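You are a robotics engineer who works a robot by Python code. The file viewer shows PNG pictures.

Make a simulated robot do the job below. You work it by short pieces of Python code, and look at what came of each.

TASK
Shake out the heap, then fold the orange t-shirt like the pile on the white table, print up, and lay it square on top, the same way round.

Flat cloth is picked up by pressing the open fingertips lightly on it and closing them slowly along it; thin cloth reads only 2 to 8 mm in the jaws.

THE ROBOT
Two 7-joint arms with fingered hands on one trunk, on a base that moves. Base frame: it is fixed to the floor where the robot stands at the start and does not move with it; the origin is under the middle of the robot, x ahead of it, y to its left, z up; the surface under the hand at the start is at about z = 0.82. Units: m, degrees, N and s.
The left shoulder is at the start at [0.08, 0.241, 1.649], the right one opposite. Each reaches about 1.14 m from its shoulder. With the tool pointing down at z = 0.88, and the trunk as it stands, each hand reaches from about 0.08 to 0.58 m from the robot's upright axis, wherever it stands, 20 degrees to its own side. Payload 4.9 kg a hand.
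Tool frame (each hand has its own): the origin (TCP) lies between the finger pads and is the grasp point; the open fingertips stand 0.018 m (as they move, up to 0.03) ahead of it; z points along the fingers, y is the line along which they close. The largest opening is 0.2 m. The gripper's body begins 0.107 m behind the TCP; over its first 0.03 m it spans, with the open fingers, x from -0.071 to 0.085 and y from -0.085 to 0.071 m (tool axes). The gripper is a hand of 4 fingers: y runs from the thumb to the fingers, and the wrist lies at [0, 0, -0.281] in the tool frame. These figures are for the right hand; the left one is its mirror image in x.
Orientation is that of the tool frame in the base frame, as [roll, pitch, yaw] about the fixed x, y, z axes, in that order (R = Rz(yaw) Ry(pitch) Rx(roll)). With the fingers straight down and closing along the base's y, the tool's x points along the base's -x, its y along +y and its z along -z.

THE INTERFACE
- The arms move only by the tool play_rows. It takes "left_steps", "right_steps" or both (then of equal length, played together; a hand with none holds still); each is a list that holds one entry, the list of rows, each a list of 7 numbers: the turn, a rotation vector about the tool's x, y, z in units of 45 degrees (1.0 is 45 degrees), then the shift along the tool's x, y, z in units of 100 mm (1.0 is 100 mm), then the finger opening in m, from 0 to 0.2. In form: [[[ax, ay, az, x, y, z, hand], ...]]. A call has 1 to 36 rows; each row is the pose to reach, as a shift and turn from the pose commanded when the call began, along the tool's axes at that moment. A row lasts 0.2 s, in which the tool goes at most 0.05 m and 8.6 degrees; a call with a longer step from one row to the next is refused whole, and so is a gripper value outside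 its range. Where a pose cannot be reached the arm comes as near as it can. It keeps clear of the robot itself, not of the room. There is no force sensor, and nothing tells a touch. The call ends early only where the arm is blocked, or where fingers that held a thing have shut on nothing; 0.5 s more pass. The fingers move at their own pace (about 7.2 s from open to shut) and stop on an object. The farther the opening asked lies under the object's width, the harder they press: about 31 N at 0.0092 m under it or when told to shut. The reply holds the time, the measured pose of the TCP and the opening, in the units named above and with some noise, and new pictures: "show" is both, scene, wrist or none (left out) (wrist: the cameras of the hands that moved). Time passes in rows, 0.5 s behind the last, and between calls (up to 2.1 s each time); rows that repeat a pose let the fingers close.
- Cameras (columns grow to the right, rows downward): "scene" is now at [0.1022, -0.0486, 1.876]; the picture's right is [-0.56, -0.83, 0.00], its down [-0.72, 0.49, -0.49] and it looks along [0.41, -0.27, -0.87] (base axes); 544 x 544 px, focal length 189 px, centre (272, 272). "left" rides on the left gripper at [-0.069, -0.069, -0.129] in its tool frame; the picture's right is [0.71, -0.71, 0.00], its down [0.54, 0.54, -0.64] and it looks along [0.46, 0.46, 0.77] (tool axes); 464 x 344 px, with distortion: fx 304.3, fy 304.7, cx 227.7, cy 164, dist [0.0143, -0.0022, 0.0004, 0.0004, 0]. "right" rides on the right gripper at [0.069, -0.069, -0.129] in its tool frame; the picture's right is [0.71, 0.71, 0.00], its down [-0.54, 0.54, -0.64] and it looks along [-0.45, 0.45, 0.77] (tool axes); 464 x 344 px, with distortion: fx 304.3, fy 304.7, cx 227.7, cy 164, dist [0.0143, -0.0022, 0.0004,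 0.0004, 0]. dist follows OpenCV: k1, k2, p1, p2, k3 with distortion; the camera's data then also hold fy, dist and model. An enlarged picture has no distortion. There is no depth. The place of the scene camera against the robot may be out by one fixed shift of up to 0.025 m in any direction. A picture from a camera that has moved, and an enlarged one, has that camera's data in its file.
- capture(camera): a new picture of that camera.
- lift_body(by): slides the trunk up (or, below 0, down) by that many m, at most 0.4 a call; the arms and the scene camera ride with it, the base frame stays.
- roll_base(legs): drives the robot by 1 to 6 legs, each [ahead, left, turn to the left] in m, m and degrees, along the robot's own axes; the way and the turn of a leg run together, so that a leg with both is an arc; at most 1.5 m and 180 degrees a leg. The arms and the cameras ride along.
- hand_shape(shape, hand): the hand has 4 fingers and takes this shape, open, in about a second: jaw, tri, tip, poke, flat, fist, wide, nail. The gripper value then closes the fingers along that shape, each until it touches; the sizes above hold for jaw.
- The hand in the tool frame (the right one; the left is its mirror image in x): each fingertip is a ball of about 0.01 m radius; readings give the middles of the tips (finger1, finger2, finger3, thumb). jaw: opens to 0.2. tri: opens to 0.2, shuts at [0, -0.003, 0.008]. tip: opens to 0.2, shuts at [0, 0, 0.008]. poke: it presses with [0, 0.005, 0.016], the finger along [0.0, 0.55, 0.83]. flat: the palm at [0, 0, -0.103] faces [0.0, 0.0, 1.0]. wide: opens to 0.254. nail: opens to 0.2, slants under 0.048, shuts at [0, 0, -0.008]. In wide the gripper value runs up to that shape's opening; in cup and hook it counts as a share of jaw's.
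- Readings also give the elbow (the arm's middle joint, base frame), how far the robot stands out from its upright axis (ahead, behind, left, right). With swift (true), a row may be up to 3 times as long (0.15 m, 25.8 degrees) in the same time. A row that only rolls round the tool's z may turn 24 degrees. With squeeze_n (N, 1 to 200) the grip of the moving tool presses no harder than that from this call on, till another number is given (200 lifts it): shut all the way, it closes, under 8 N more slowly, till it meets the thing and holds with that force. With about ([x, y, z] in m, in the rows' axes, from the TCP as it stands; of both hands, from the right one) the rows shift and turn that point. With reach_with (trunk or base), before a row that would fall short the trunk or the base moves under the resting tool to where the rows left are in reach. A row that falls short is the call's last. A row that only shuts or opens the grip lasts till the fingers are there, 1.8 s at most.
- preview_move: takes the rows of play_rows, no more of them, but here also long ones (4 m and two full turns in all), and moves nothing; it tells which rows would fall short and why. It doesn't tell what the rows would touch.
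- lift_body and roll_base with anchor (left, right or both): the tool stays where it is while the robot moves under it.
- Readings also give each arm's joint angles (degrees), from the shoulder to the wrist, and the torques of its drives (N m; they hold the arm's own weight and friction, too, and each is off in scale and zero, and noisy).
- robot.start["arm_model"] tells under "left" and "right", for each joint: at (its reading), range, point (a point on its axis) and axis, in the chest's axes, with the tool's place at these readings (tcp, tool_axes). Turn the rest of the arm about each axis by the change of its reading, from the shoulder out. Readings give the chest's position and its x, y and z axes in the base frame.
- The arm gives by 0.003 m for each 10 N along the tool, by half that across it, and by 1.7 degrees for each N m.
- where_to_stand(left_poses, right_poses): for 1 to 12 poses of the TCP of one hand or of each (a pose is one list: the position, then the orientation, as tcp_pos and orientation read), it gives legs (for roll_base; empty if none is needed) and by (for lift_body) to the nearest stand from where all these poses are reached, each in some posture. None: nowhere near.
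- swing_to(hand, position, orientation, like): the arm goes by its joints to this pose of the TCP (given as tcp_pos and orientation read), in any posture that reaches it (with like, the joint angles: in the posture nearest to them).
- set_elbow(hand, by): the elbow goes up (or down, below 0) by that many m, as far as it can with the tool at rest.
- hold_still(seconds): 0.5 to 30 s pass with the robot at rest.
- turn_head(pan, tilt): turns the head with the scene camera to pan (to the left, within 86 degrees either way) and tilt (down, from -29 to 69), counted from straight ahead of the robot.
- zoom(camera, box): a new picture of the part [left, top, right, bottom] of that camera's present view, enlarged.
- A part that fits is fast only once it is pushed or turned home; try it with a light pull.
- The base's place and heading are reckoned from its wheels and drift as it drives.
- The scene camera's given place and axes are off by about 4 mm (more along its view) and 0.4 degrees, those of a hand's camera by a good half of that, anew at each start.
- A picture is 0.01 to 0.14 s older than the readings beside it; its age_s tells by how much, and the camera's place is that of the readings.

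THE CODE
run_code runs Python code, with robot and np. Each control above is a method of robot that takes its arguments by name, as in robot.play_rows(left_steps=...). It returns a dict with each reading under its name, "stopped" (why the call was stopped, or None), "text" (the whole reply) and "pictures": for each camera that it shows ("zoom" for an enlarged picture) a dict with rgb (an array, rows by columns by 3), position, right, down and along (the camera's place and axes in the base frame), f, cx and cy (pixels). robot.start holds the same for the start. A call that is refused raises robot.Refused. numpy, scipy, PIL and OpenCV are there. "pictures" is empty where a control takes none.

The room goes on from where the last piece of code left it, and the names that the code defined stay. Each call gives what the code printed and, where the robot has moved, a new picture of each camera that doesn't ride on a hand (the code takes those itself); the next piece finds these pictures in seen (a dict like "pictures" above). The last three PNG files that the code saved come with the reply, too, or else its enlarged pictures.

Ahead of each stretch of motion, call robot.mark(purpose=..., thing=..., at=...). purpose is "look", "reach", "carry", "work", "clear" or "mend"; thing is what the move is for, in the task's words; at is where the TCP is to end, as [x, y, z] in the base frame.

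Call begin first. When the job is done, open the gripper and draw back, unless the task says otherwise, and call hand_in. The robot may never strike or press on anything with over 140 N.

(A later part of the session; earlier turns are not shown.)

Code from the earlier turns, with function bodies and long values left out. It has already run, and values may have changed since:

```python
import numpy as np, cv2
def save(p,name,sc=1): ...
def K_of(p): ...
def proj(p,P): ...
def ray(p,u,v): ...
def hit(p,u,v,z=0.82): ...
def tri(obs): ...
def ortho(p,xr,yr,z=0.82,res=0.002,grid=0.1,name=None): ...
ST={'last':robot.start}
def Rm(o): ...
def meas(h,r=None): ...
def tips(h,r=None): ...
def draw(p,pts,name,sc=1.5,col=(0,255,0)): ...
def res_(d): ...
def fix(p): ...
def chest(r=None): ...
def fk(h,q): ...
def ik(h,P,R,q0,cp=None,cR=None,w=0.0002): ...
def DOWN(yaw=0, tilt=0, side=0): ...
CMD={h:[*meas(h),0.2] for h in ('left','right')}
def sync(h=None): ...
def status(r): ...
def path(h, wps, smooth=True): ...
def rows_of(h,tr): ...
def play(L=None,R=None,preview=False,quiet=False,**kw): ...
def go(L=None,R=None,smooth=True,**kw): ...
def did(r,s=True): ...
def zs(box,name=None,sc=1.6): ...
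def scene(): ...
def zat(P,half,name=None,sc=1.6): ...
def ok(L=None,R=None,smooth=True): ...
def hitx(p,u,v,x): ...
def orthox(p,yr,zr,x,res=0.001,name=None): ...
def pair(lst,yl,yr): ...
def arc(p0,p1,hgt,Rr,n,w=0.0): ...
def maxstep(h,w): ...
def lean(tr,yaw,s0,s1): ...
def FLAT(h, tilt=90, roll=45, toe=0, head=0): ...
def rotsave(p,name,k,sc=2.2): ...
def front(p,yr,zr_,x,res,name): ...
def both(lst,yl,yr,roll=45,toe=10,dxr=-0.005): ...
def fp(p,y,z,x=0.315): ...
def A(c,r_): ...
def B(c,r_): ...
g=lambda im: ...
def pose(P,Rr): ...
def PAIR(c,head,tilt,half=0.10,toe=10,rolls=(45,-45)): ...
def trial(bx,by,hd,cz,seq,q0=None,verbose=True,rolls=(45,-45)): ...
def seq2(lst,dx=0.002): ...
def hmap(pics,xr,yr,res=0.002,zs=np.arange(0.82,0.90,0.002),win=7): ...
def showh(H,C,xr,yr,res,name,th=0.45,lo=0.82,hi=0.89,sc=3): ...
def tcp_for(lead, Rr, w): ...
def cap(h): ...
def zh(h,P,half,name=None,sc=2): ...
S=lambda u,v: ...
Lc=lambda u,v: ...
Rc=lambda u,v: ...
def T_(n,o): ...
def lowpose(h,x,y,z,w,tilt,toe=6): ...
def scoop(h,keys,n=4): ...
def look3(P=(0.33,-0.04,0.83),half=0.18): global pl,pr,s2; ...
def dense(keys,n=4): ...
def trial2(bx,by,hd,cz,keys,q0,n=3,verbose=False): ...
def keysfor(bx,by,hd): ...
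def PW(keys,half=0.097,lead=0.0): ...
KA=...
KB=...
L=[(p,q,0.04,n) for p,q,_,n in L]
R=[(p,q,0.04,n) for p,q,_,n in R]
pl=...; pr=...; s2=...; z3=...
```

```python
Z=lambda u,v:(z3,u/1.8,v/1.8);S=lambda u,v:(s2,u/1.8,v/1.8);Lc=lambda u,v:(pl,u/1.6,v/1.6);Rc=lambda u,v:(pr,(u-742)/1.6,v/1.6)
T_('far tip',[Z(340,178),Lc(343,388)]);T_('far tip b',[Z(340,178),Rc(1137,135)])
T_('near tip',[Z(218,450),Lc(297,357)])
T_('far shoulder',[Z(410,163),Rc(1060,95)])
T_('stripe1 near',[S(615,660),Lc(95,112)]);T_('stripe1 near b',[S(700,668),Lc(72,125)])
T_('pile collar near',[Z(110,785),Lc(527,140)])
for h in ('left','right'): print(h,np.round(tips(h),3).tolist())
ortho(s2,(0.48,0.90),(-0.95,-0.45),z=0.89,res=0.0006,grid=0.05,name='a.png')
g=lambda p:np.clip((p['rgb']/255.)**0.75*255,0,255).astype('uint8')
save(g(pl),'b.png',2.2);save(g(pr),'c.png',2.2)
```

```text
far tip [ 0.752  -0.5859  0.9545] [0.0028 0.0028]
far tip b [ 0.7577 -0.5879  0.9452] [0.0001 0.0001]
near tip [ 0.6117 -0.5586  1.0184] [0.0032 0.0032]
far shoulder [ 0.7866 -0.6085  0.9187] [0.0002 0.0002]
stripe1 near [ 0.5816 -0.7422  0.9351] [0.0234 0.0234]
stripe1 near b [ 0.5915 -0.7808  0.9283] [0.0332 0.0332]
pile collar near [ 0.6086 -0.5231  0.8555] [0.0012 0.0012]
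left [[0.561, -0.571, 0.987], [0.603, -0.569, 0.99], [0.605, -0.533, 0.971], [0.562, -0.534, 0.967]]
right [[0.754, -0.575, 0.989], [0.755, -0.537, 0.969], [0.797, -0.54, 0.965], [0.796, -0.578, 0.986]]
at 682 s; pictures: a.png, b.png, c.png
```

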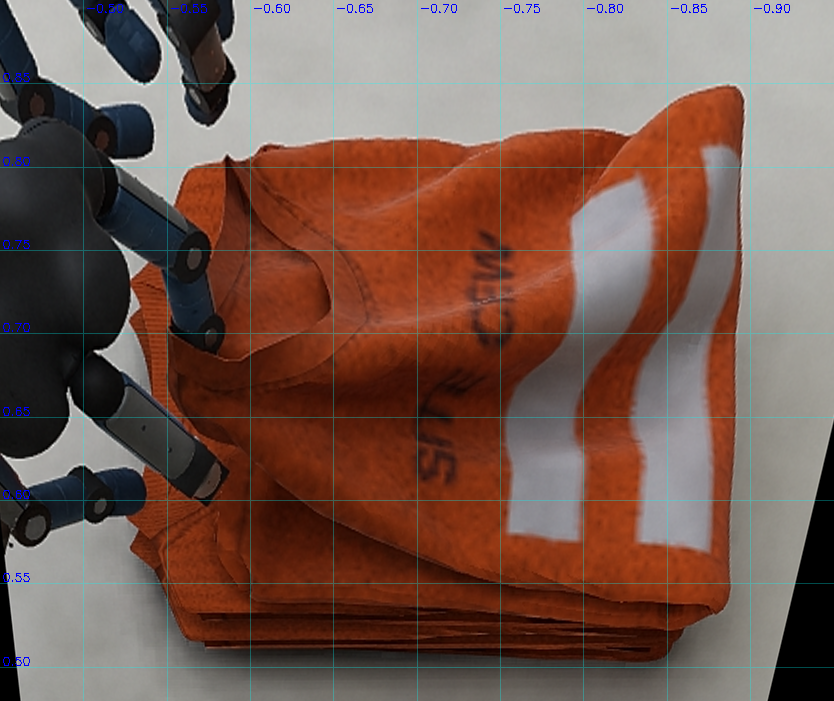

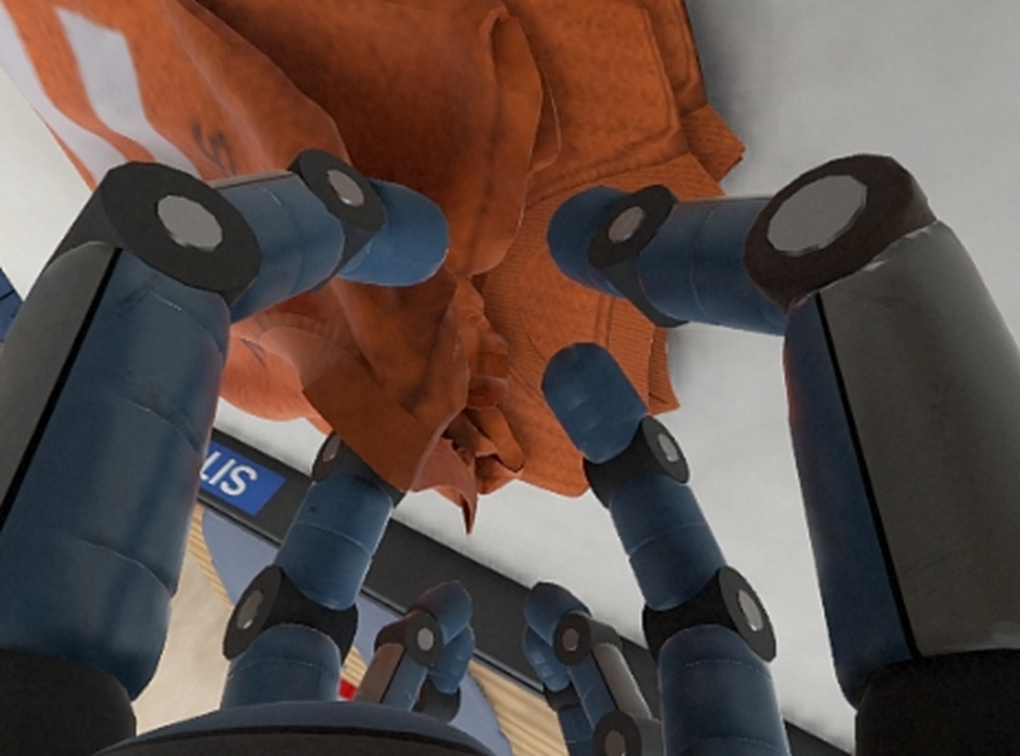

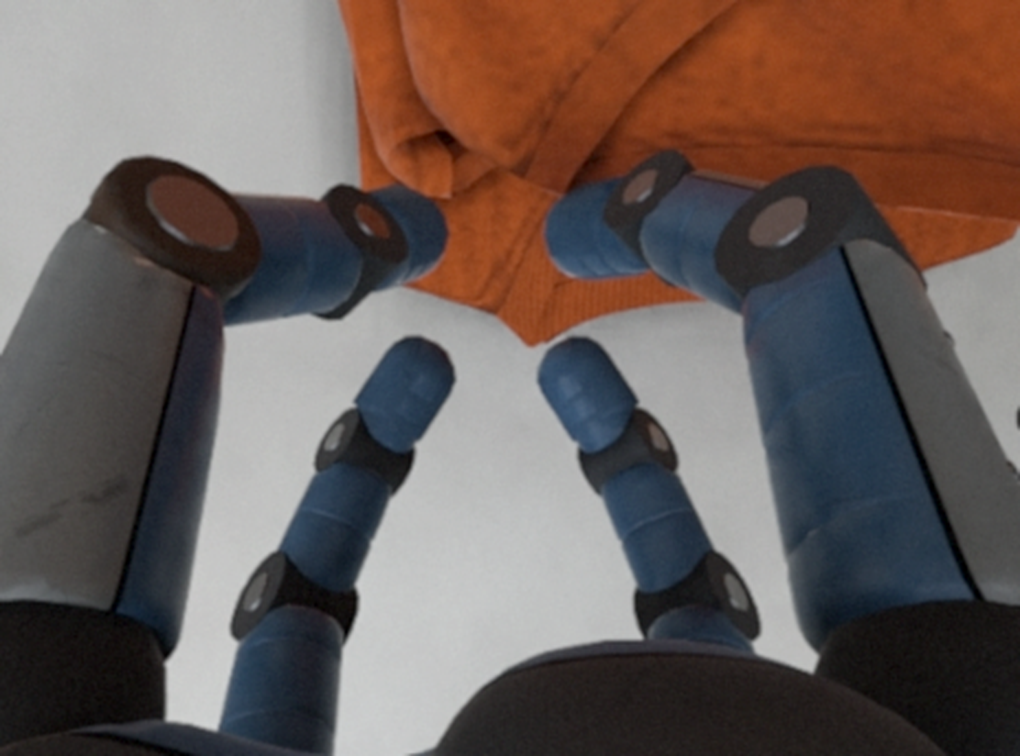

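```python
def RP(tilt,toe=12,h='right',head=88.5): return PAIR((0,0,0),head,tilt,toe=toe)[h][1]
Rr=RP(-33);ax=Rr.apply([0,0,1]);print(ax)
pin=np.array([0.759,-0.596,0.932]);tc=pin-0.008*ax
R=[(tc-0.03*ax,Rr,0.036,4),(tc,Rr,None,4)]
robot.mark(purpose='reach',thing='collar of the orange t-shirt',at=[float(v) for v in tc])
if ok(None,R):
    r=go(None,R)
    z3=zat((0.72,-0.61,0.92),0.11,'a.png',1.8)
    pl=cap('left');pr=cap('right');zl=zh('left',(0.76,-0.595,0.93),0.05,'b.png');save(g(pr),'c.png',2.2)
    print(np.round(tips('right'),3).tolist())
```

```text
[-0.22178588 -0.52711232 -0.8203436 ]
every row is in reach
right fingertips at the last pose, as now bent (base frame): [[0.737, -0.611, 0.947], [0.738, -0.575, 0.924], [0.779, -0.581, 0.917], [0.778, -0.617, 0.94]]
t 683.8 stopped None
left [ 0.5822 -0.5474  0.9861] [155.8  15.5  41.8] w 0.04 q [39.2, 103.4, -117.6, 128.3, 79.9, -31.9, 40.0] elb [0.462, -0.071, 1.445]
right [ 0.76   -0.5926  0.9386] [-162.2  -30.6 -144.8] w 0.0361 q [3.0, 86.4, -112.0, 62.5, 95.1, -103.6, -65.8] elb [0.609, -0.776, 1.317]
base [0.0659, -0.5993, 5.3] chest [0.0713, -0.5972, 1.3601]
[[0.738, -0.611, 0.946], [0.739, -0.578, 0.924], [0.778, -0.582, 0.917], [0.778, -0.616, 0.939]]
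at 684 s; pictures: scene, a.png, b.png, c.png
```

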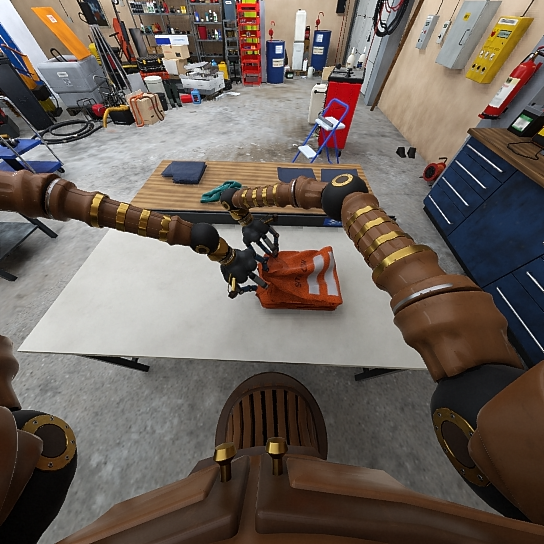

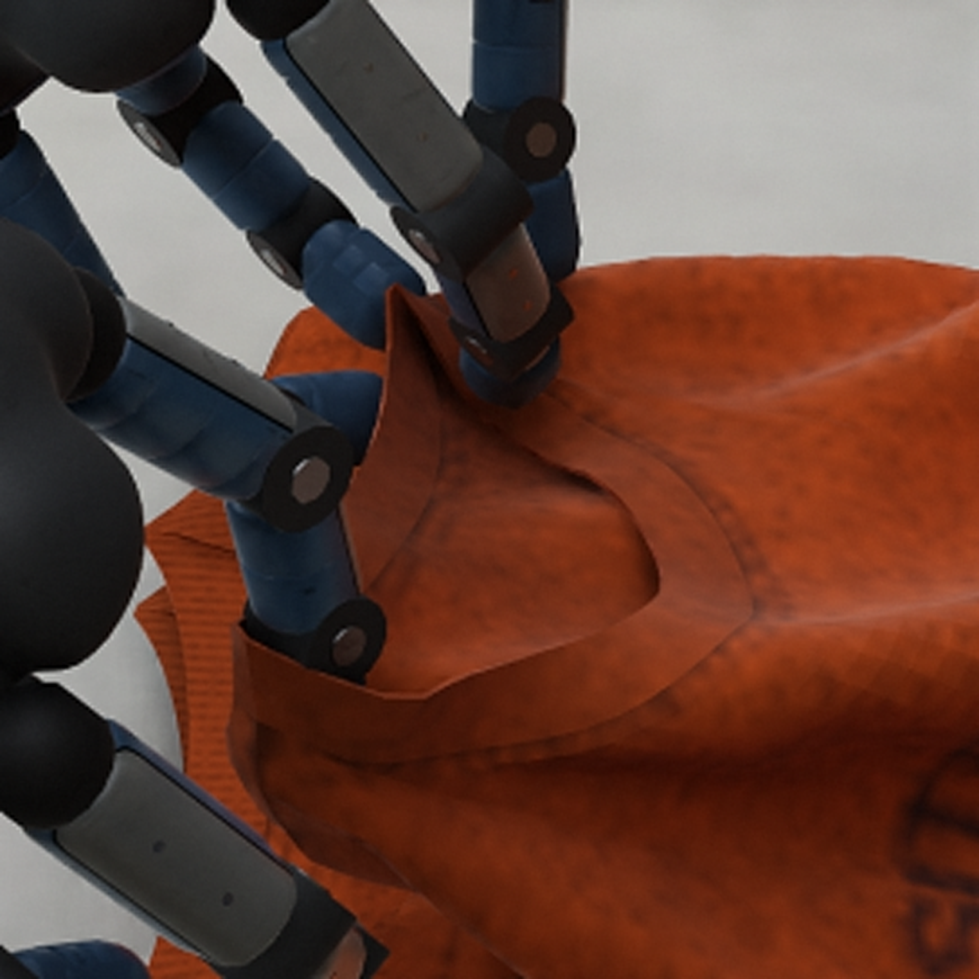

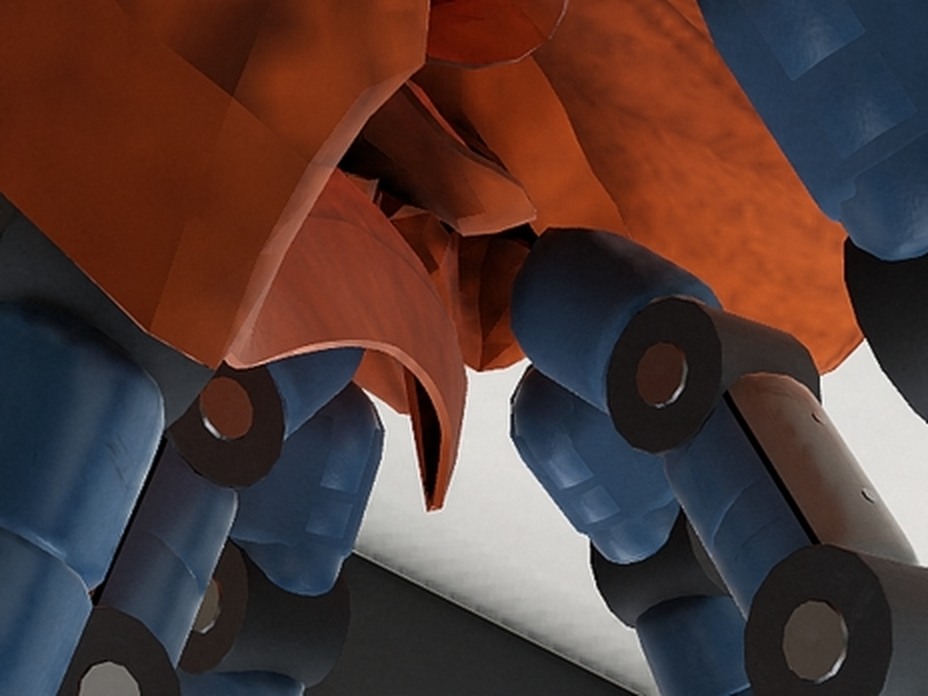

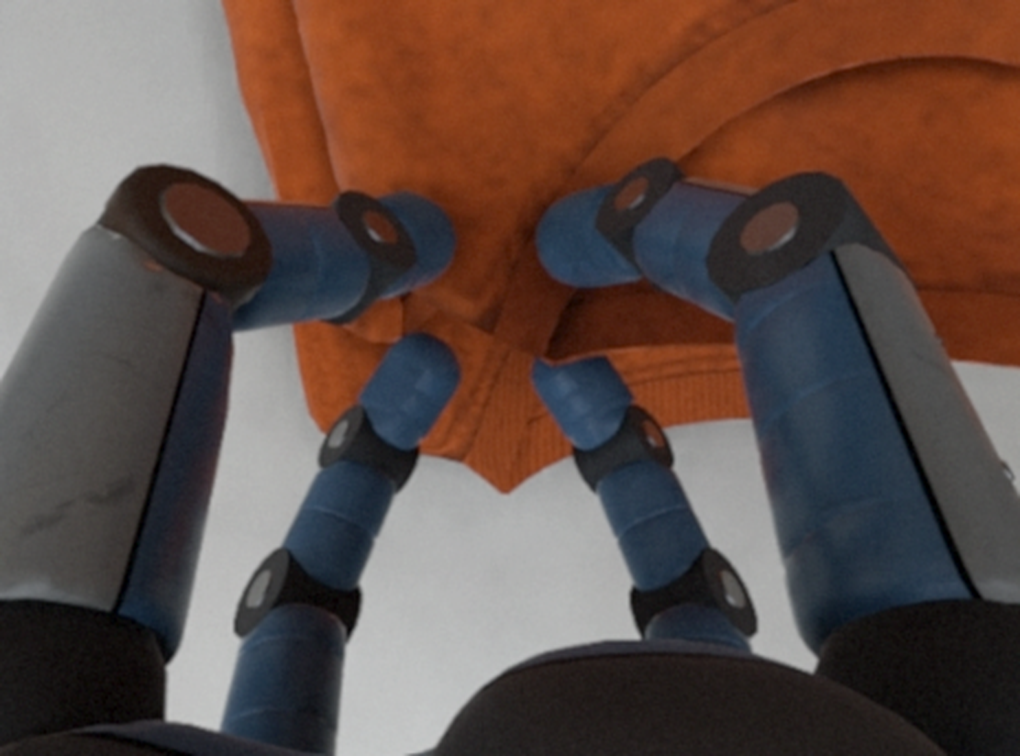

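```python
r=go(None,[(None,None,0.0,3)],quiet=True)
robot.mark(purpose='work',thing='collar of the orange t-shirt',at=[0.758,-0.543,0.94])
R=[((0.76,-0.57,0.955),RP(-37),None,4),((0.759,-0.543,0.945),RP(-42),None,5)]
L=[((0.58,-0.543,0.972),None,None,4),((0.577,-0.532,0.945),None,None,5)]
if ok(L,R):
    r=go(L,R)
    s2=zat((0.68,-0.70,0.89),0.24,'a.png',1.8)
    pl=cap('left');pr=cap('right');save(np.hstack([g(pl),g(pr)]),'c.png',1.6)
    ortho(s2,(0.48,0.90),(-0.95,-0.45),z=0.895,res=0.0006,grid=0.05,name='b.png')
```

```text
every row is in reach
left fingertips at the last pose, as now bent (base frame): [[0.555, -0.555, 0.946], [0.597, -0.554, 0.95], [0.598, -0.517, 0.93], [0.556, -0.518, 0.926]]
right fingertips at the last pose, as now bent (base frame): [[0.749, -0.554, 0.942], [0.749, -0.542, 0.929], [0.762, -0.543, 0.93], [0.761, -0.555, 0.94]]
t 690.3 stopped None
left [ 0.5755 -0.5319  0.9453] [155.8  15.5  41.8] w 0.0404 q [40.1, 99.5, -121.5, 127.5, 73.5, -31.0, 40.9] elb [0.46, -0.061, 1.413]
right [ 0.758  -0.5435  0.9448] [-153.5  -35.5 -149.9] w 0.0 q [-10.3, 83.9, -114.4, 44.9, 94.8, -110.8, -69.4] elb [0.583, -0.677, 1.296]
base [0.0659, -0.5993, 5.3] chest [0.0712, -0.5959, 1.3604]
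at 691 s; pictures: scene, a.png, c.png, b.png
```

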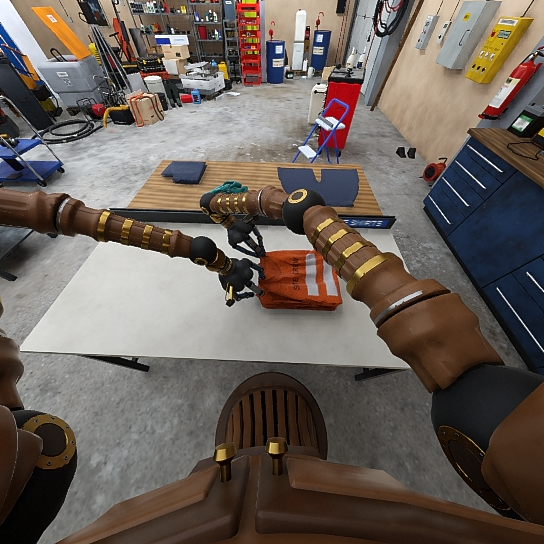

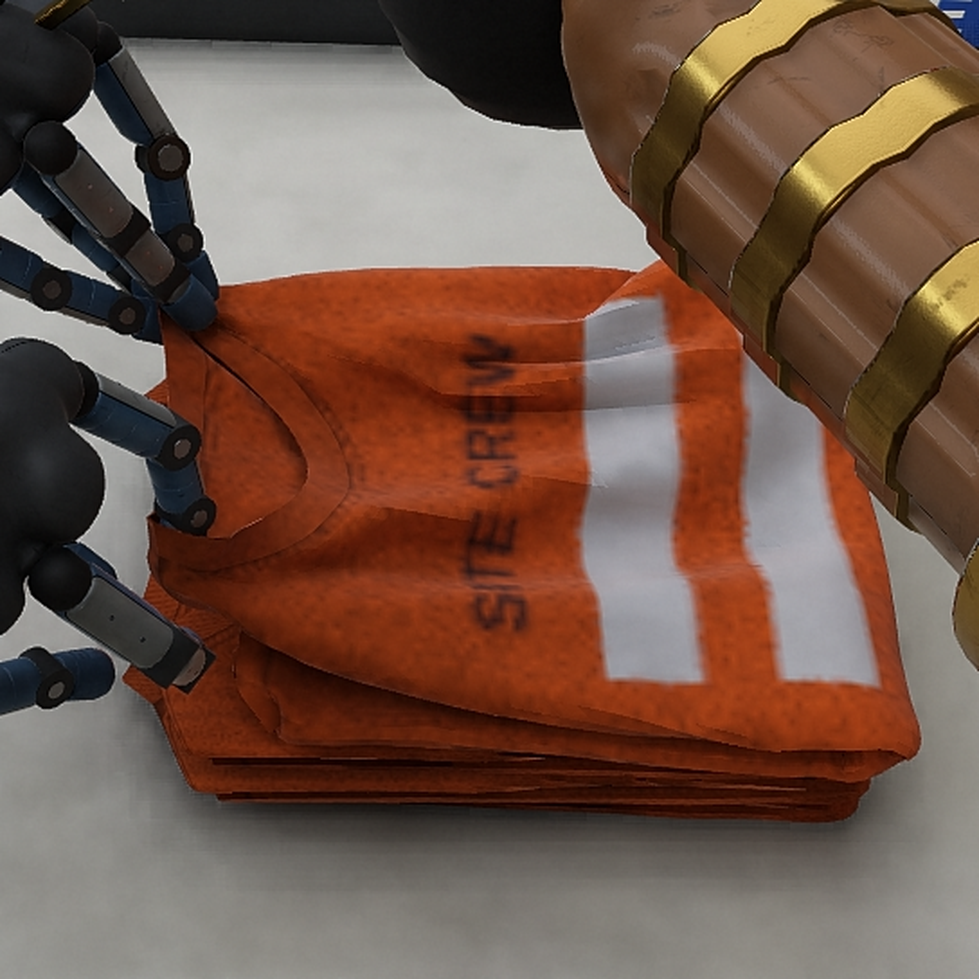

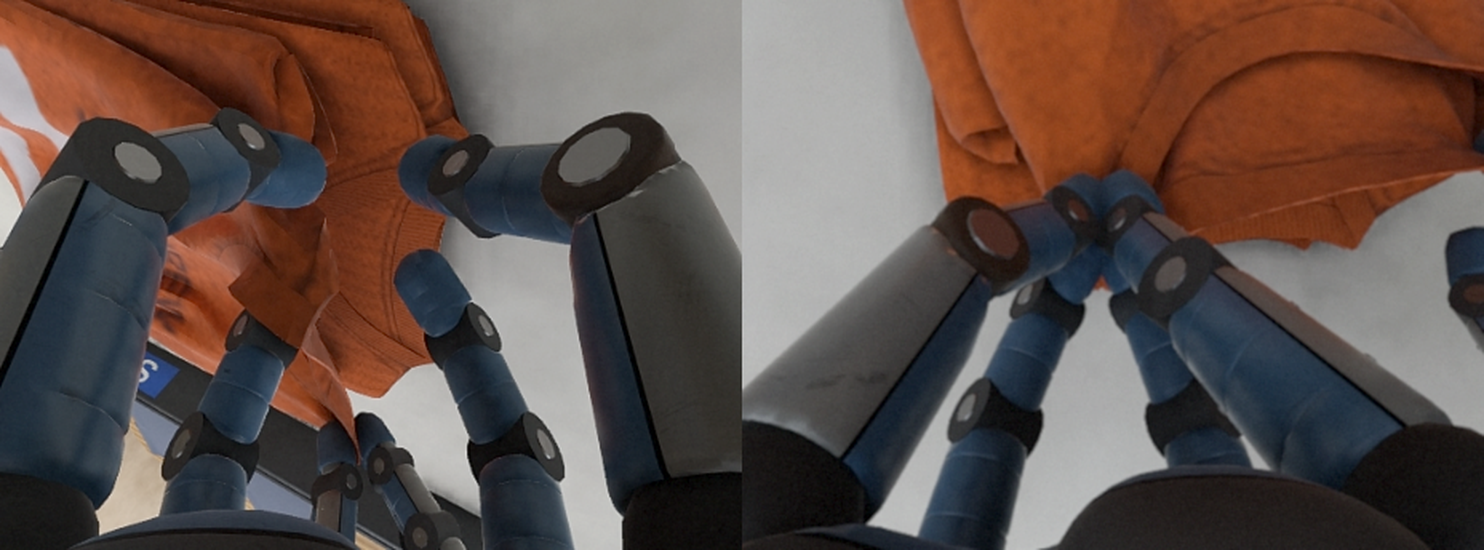

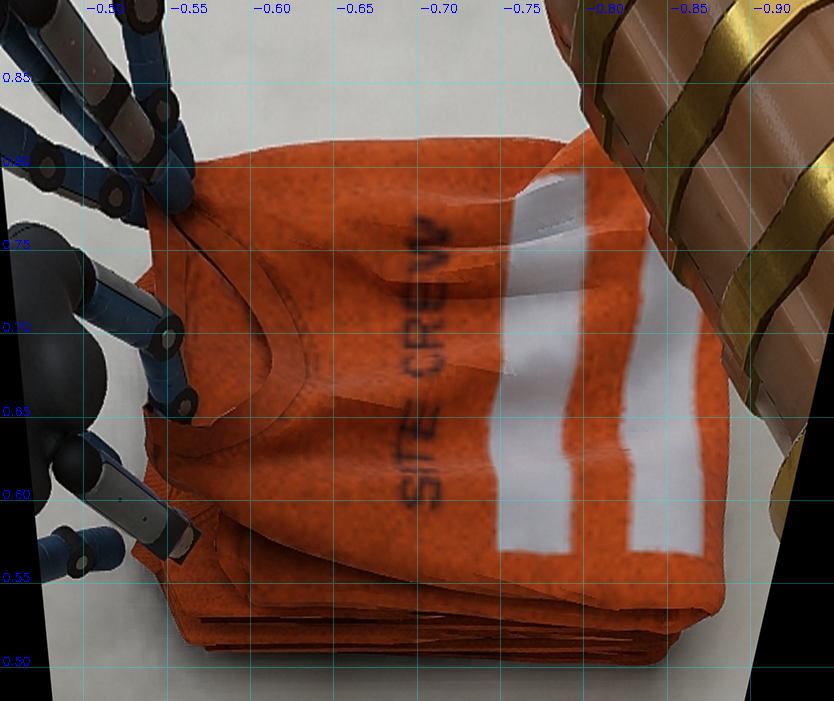

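```python
R=[((0.757,-0.524,0.928),RP(-38),None,6)]
L=[((0.571,-0.518,0.922),None,None,6)]
robot.mark(purpose='work',thing='collar of the orange t-shirt',at=[0.757,-0.524,0.928])
if ok(L,R):
    r=go(L,R)
    s2=zat((0.68,-0.70,0.89),0.24,'a.png',1.8)
    pl=cap('left');pr=cap('right');save(np.hstack([g(pl),g(pr)]),'c.png',1.6)
    ortho(s2,(0.48,0.90),(-0.95,-0.45),z=0.895,res=0.0006,grid=0.05,name='b.png')
    print(np.round(tips('left'),3).tolist())
```

```text
every row is in reach
left fingertips at the last pose, as now bent (base frame): [[0.549, -0.541, 0.923], [0.591, -0.54, 0.926], [0.592, -0.503, 0.907], [0.55, -0.504, 0.903]]
right fingertips at the last pose, as now bent (base frame): [[0.747, -0.535, 0.924], [0.748, -0.522, 0.912], [0.761, -0.523, 0.913], [0.76, -0.535, 0.923]]
t 692.4 stopped None
left [ 0.57   -0.518   0.9216] [155.7  15.5  41.8] w 0.0396 q [41.7, 97.2, -123.7, 127.0, 70.4, -30.7, 40.2] elb [0.452, -0.049, 1.393]
right [ 0.7562 -0.5246  0.9277] [-157.3  -33.5 -147.7] w 0.0 q [-11.0, 82.6, -112.6, 43.5, 94.5, -108.1, -69.8] elb [0.579, -0.672, 1.287]
base [0.0659, -0.5993, 5.3] chest [0.0711, -0.5963, 1.3604]
[[0.549, -0.541, 0.923], [0.592, -0.54, 0.925], [0.593, -0.503, 0.907], [0.55, -0.504, 0.903]]
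at 693 s; pictures: scene, a.png, c.png, b.png
```

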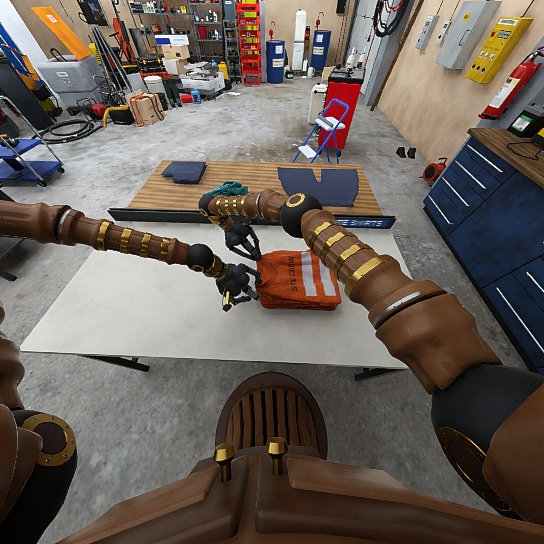

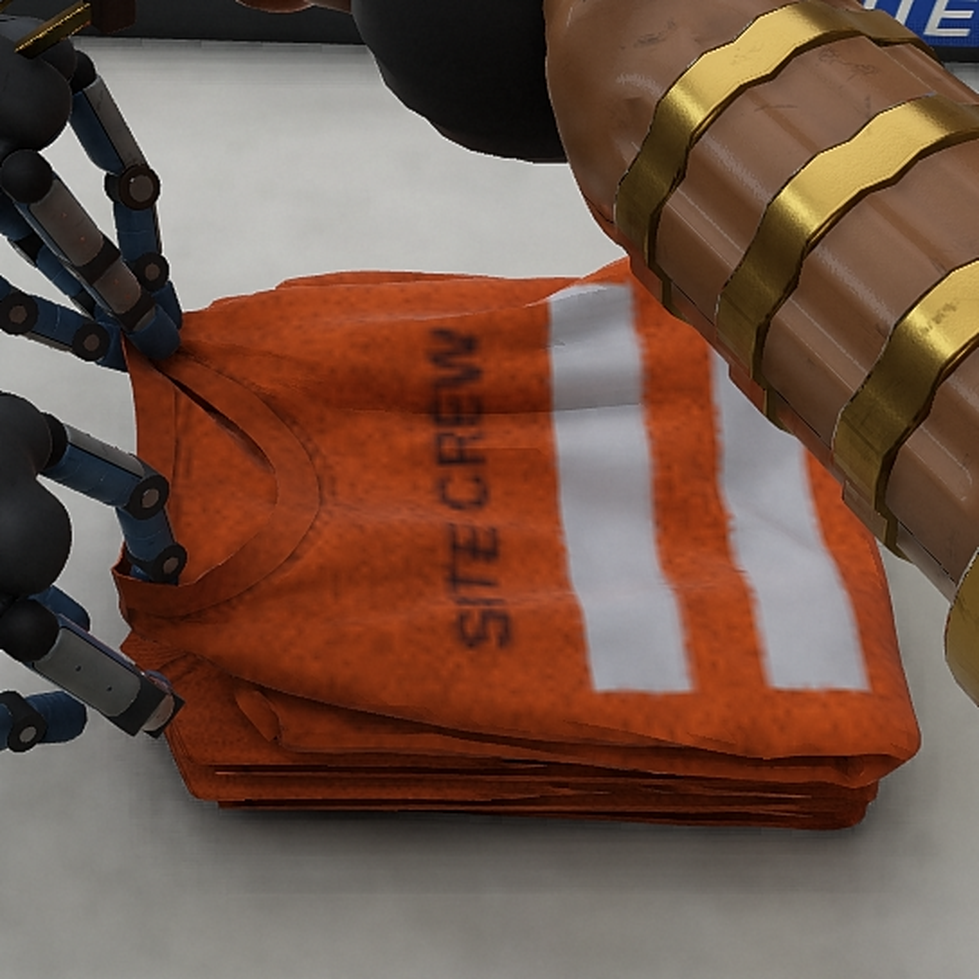

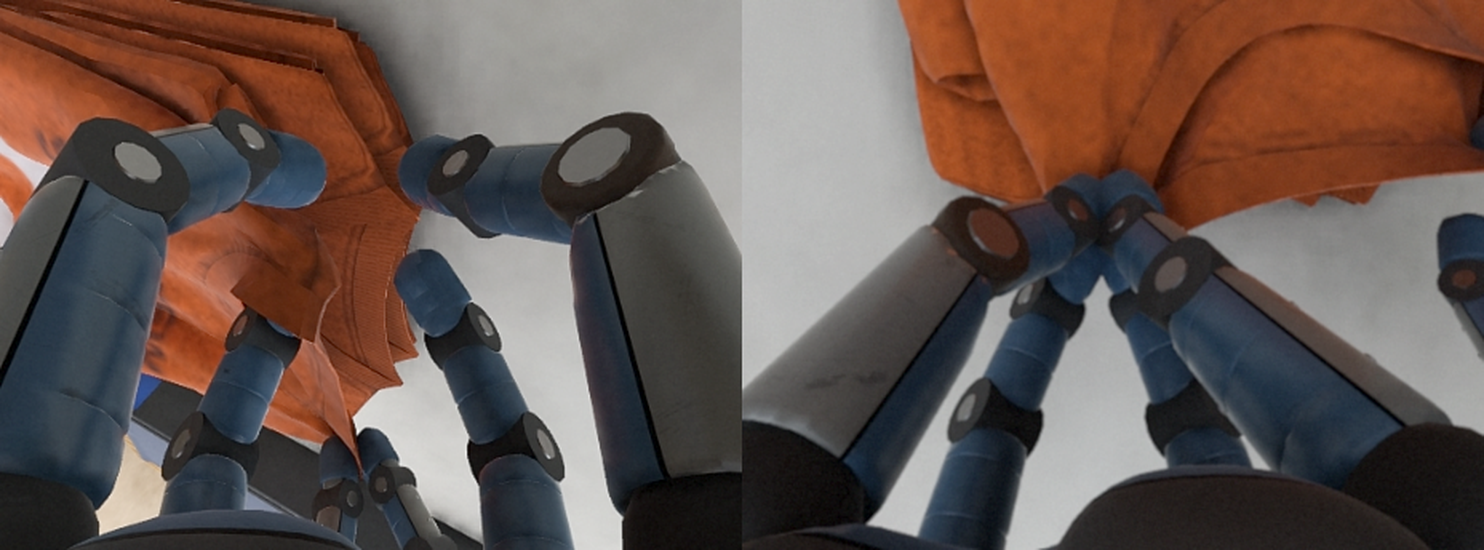

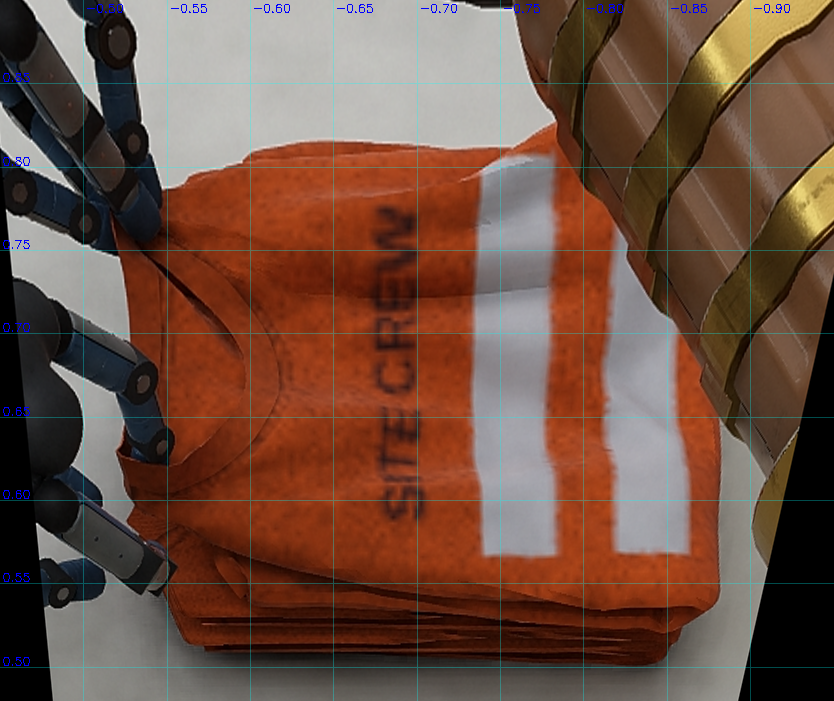

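```python
z3=zat((0.58,-0.58,0.90),0.08,'a.png',1.5);z4=zat((0.78,-0.58,0.90),0.08)
zl=zh('left',(0.575,-0.565,0.90),0.06);zr=zh('right',(0.79,-0.57,0.90),0.06)
save(np.hstack([z3['rgb'],z4['rgb']]),'a.png',1.4);save(g(zl),'b.png',2);save(g(zr),'c.png',2)
```

```text
at 696 s; pictures: a.png, b.png, c.png
```

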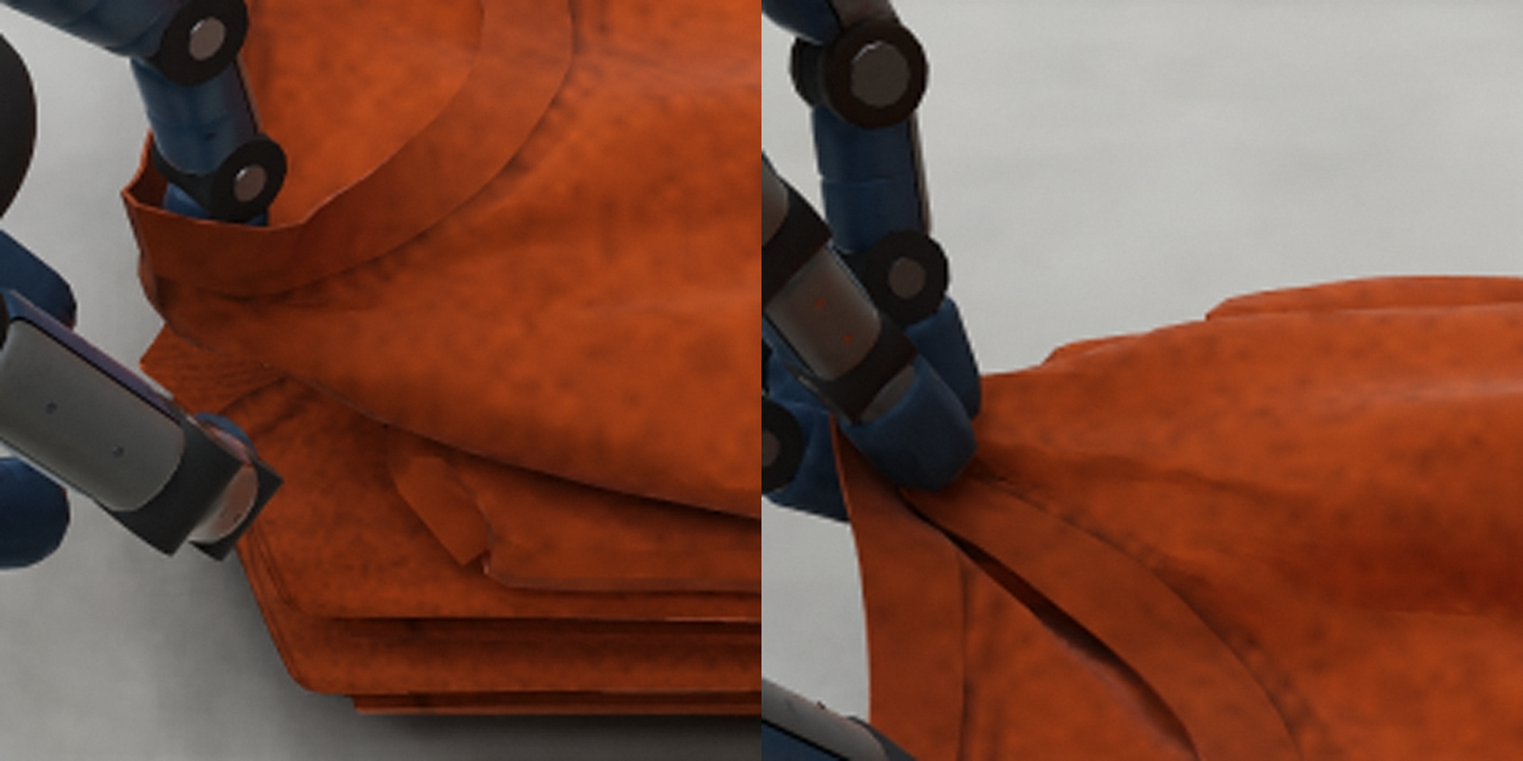

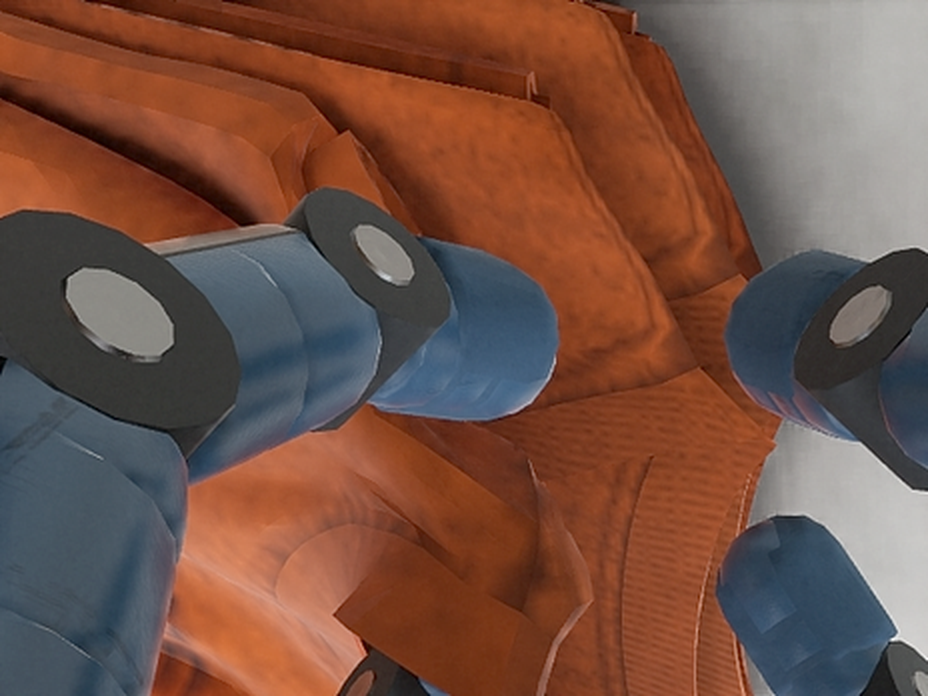

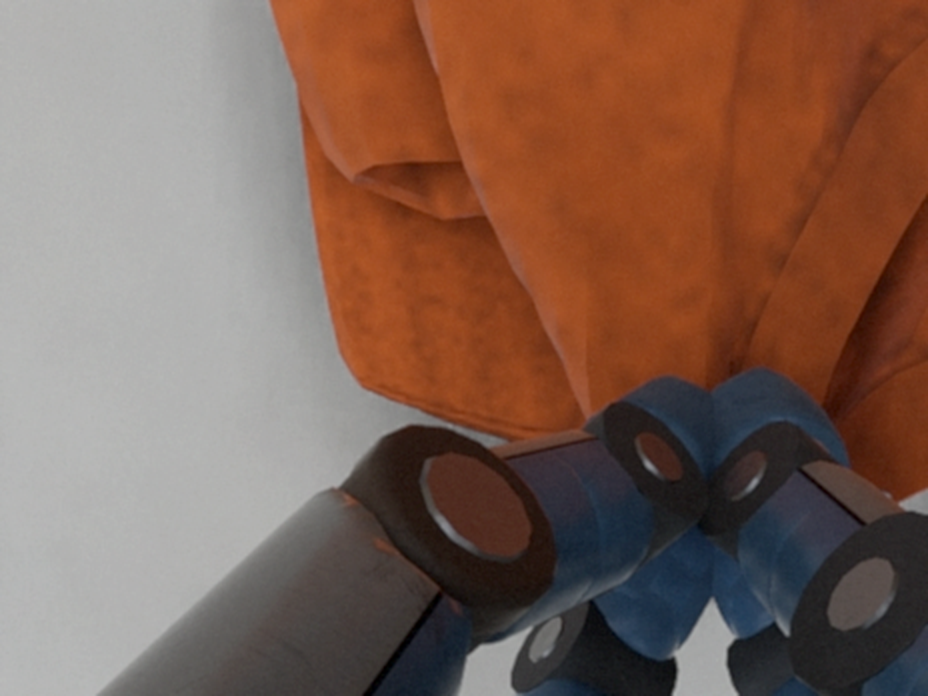

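```python
ft=np.array(ST['last']['left_fingertips']);print(ft)
u=ft[1].copy();u[2]=0;u/=np.linalg.norm(u)
RL=CMD['left'][1]
def hookpose(P,w,Rr=RL): return np.array(P)-Rr.apply(u*(w/2+0.01)+[0,0,0.008])
L=[]
for k in range(1,13):
    t=k/12;w=0.04+0.066*t;P=np.array([0.592,-0.540,0.925])*(1-t)+np.array([0.604,-0.541,0.897])*t
    L.append((hookpose(P,w),RL,float(w),1))
pe=L[-1][0];print(np.round(pe+RL.apply(np.array([[1,0,0],[0,1,0],[-1,0,0],[0,-1,0]])*0.063+[0,0,0.008]),3))
R=[((0.757,-0.524,0.903),RP(-38),None,12)]
robot.mark(purpose='carry',thing='collar of the orange t-shirt',at=[0.757,-0.524,0.903])
if ok(L,R):
    r=go(L,R)
    s2=zat((0.68,-0.60,0.89),0.17,'a.png',1.8)
    pl=cap('left');pr=cap('right');save(np.hstack([g(pl),g(pr)]),'c.png',1.6)
    print(np.round(tips('left'),3).tolist())
```

```text
[[-0.0303 -0.0002  0.0078]
 [ 0.0006  0.0295  0.0087]
 [ 0.0299  0.0007  0.008 ]
 [-0.0004 -0.0301  0.0081]]
[[ 0.605 -0.463  0.856]
 [ 0.603 -0.542  0.897]
 [ 0.514 -0.544  0.889]
 [ 0.516 -0.465  0.847]]
every row is in reach
left fingertips at the last pose, as now bent (base frame): [[0.537, -0.523, 0.88], [0.579, -0.522, 0.883], [0.58, -0.484, 0.864], [0.538, -0.485, 0.86]]
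right fingertips at the last pose, as now bent (base frame): [[0.747, -0.535, 0.899], [0.748, -0.522, 0.887], [0.761, -0.523, 0.888], [0.76, -0.535, 0.898]]
t 698.3 stopped None
left [ 0.5577 -0.5002  0.8795] [155.7  15.5  41.8] w 0.1047 q [43.5, 93.1, -127.6, 125.8, 64.6, -29.9, 40.1] elb [0.442, -0.037, 1.359]
right [ 0.7567 -0.523   0.9047] [-157.4  -33.5 -147.7] w 0.0 q [-12.9, 81.1, -114.6, 39.7, 95.3, -106.1, -71.5] elb [0.572, -0.66, 1.274]
base [0.0659, -0.5993, 5.3] chest [0.0705, -0.5959, 1.3602]
[[0.514, -0.544, 0.889], [0.602, -0.541, 0.897], [0.602, -0.464, 0.856], [0.516, -0.467, 0.847]]
at 699 s; pictures: scene, a.png, c.png
```

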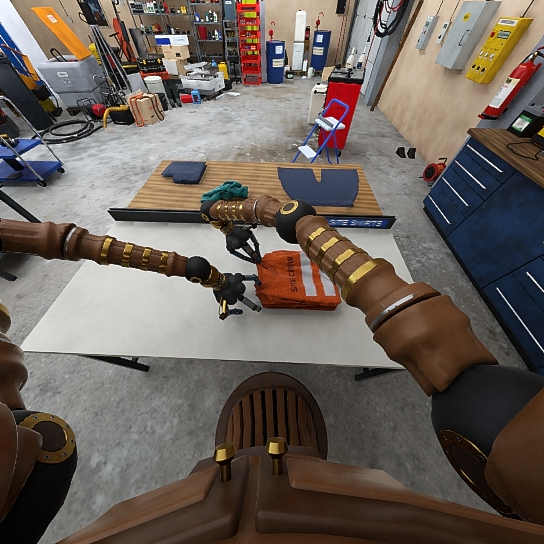

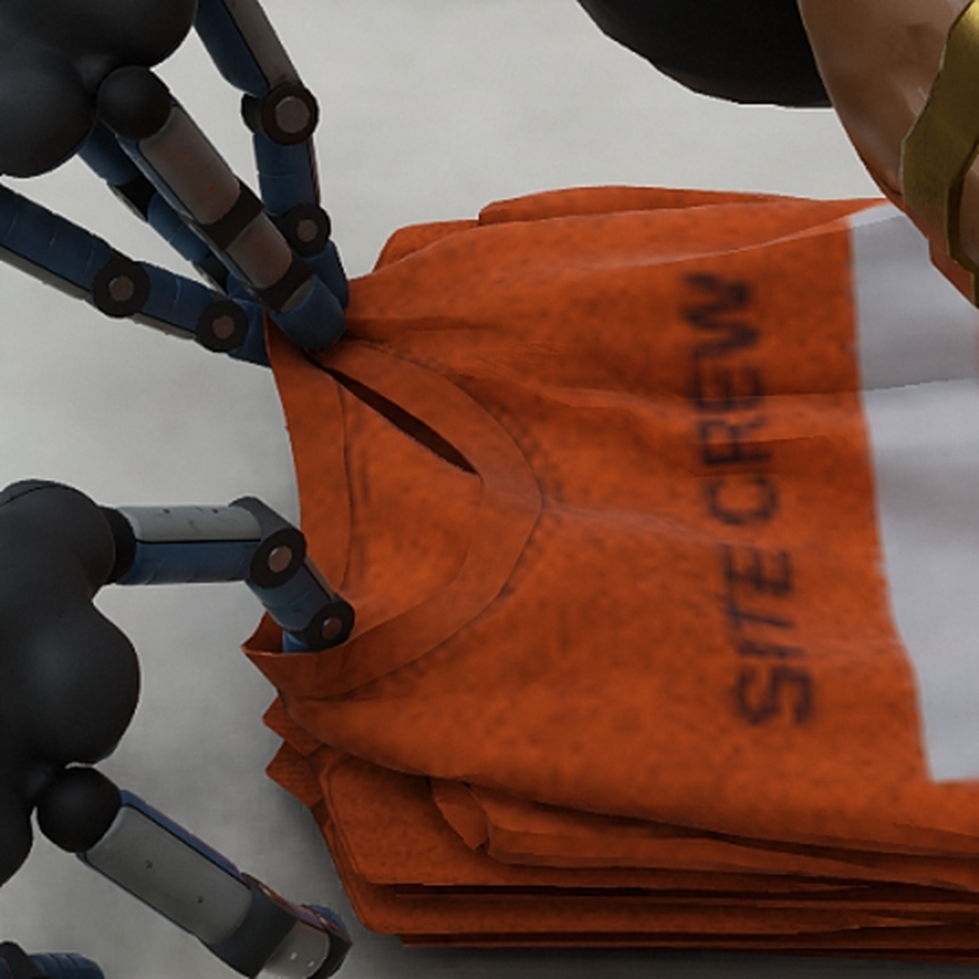

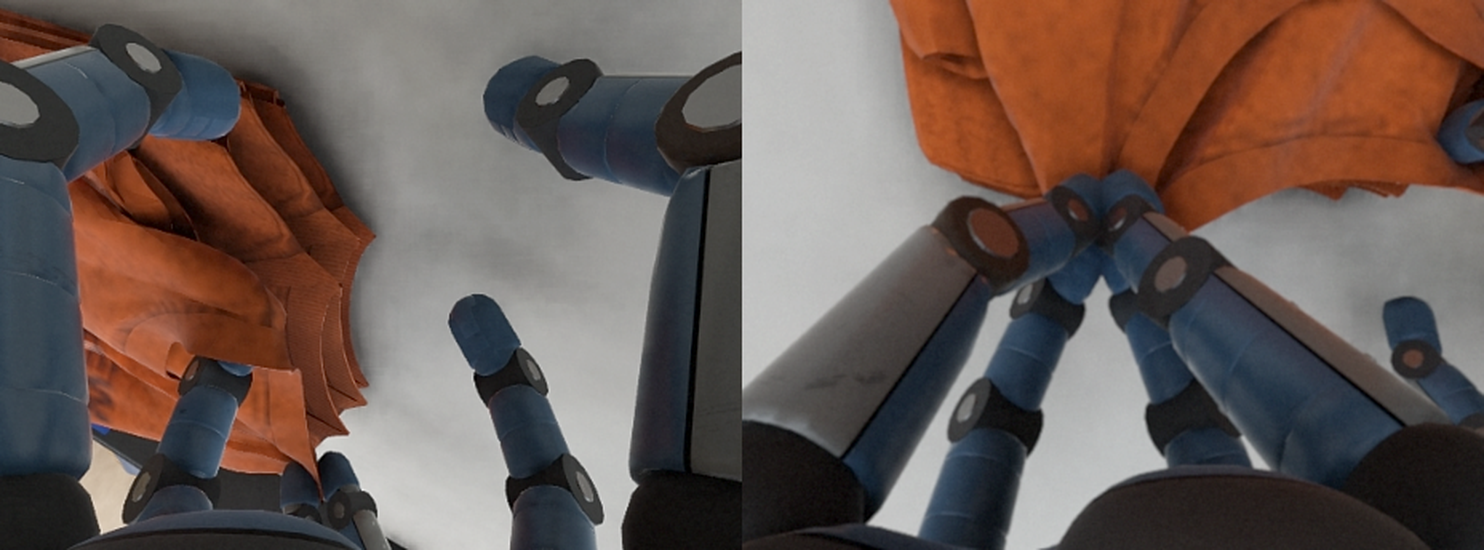

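```python
w=0.106
L=[(hookpose((0.622,-0.543,0.903),w),None,None,4),(hookpose((0.633,-0.541,0.925),w),None,None,3),(hookpose((0.63,-0.533,0.955),w),None,None,3)]
robot.mark(purpose='clear',thing='orange t-shirt',at=[float(v) for v in L[-1][0]])
R=[(None,None,None,6),((0.757,-0.524,0.907),None,0.032,6),((0.762,-0.503,0.92),RP(-34),None,3),((0.768,-0.495,0.955),RP(-28),None,3)]
if ok(L,R):
    r=go(L,R)
    s2=zat((0.68,-0.66,0.89),0.22,'a.png',1.8)
    pl=cap('left');pr=cap('right');save(np.hstack([g(pl),g(pr)]),'c.png',1.6)
```

```text
every row is in reach
left fingertips at the last pose, as now bent (base frame): [[0.539, -0.536, 0.947], [0.628, -0.534, 0.955], [0.629, -0.456, 0.914], [0.541, -0.457, 0.905]]
right fingertips at the last pose, as now bent (base frame): [[0.758, -0.505, 0.949], [0.759, -0.49, 0.939], [0.772, -0.491, 0.94], [0.771, -0.505, 0.948]]
t 702.9 stopped None
left [ 0.5839 -0.4916  0.9371] [155.7  15.5  41.8] w 0.1049 q [42.9, 102.1, -124.9, 126.2, 79.0, -26.5, 32.7] elb [0.443, -0.046, 1.431]
right [ 0.7674 -0.4954  0.9546] [-166.8  -27.4 -142.6] w 0.0325 q [-7.5, 86.2, -109.8, 48.7, 98.3, -102.6, -70.0] elb [0.592, -0.696, 1.317]
base [0.0659, -0.5993, 5.3] chest [0.0712, -0.5962, 1.3601]
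at 703 s; pictures: scene, a.png, c.png
```

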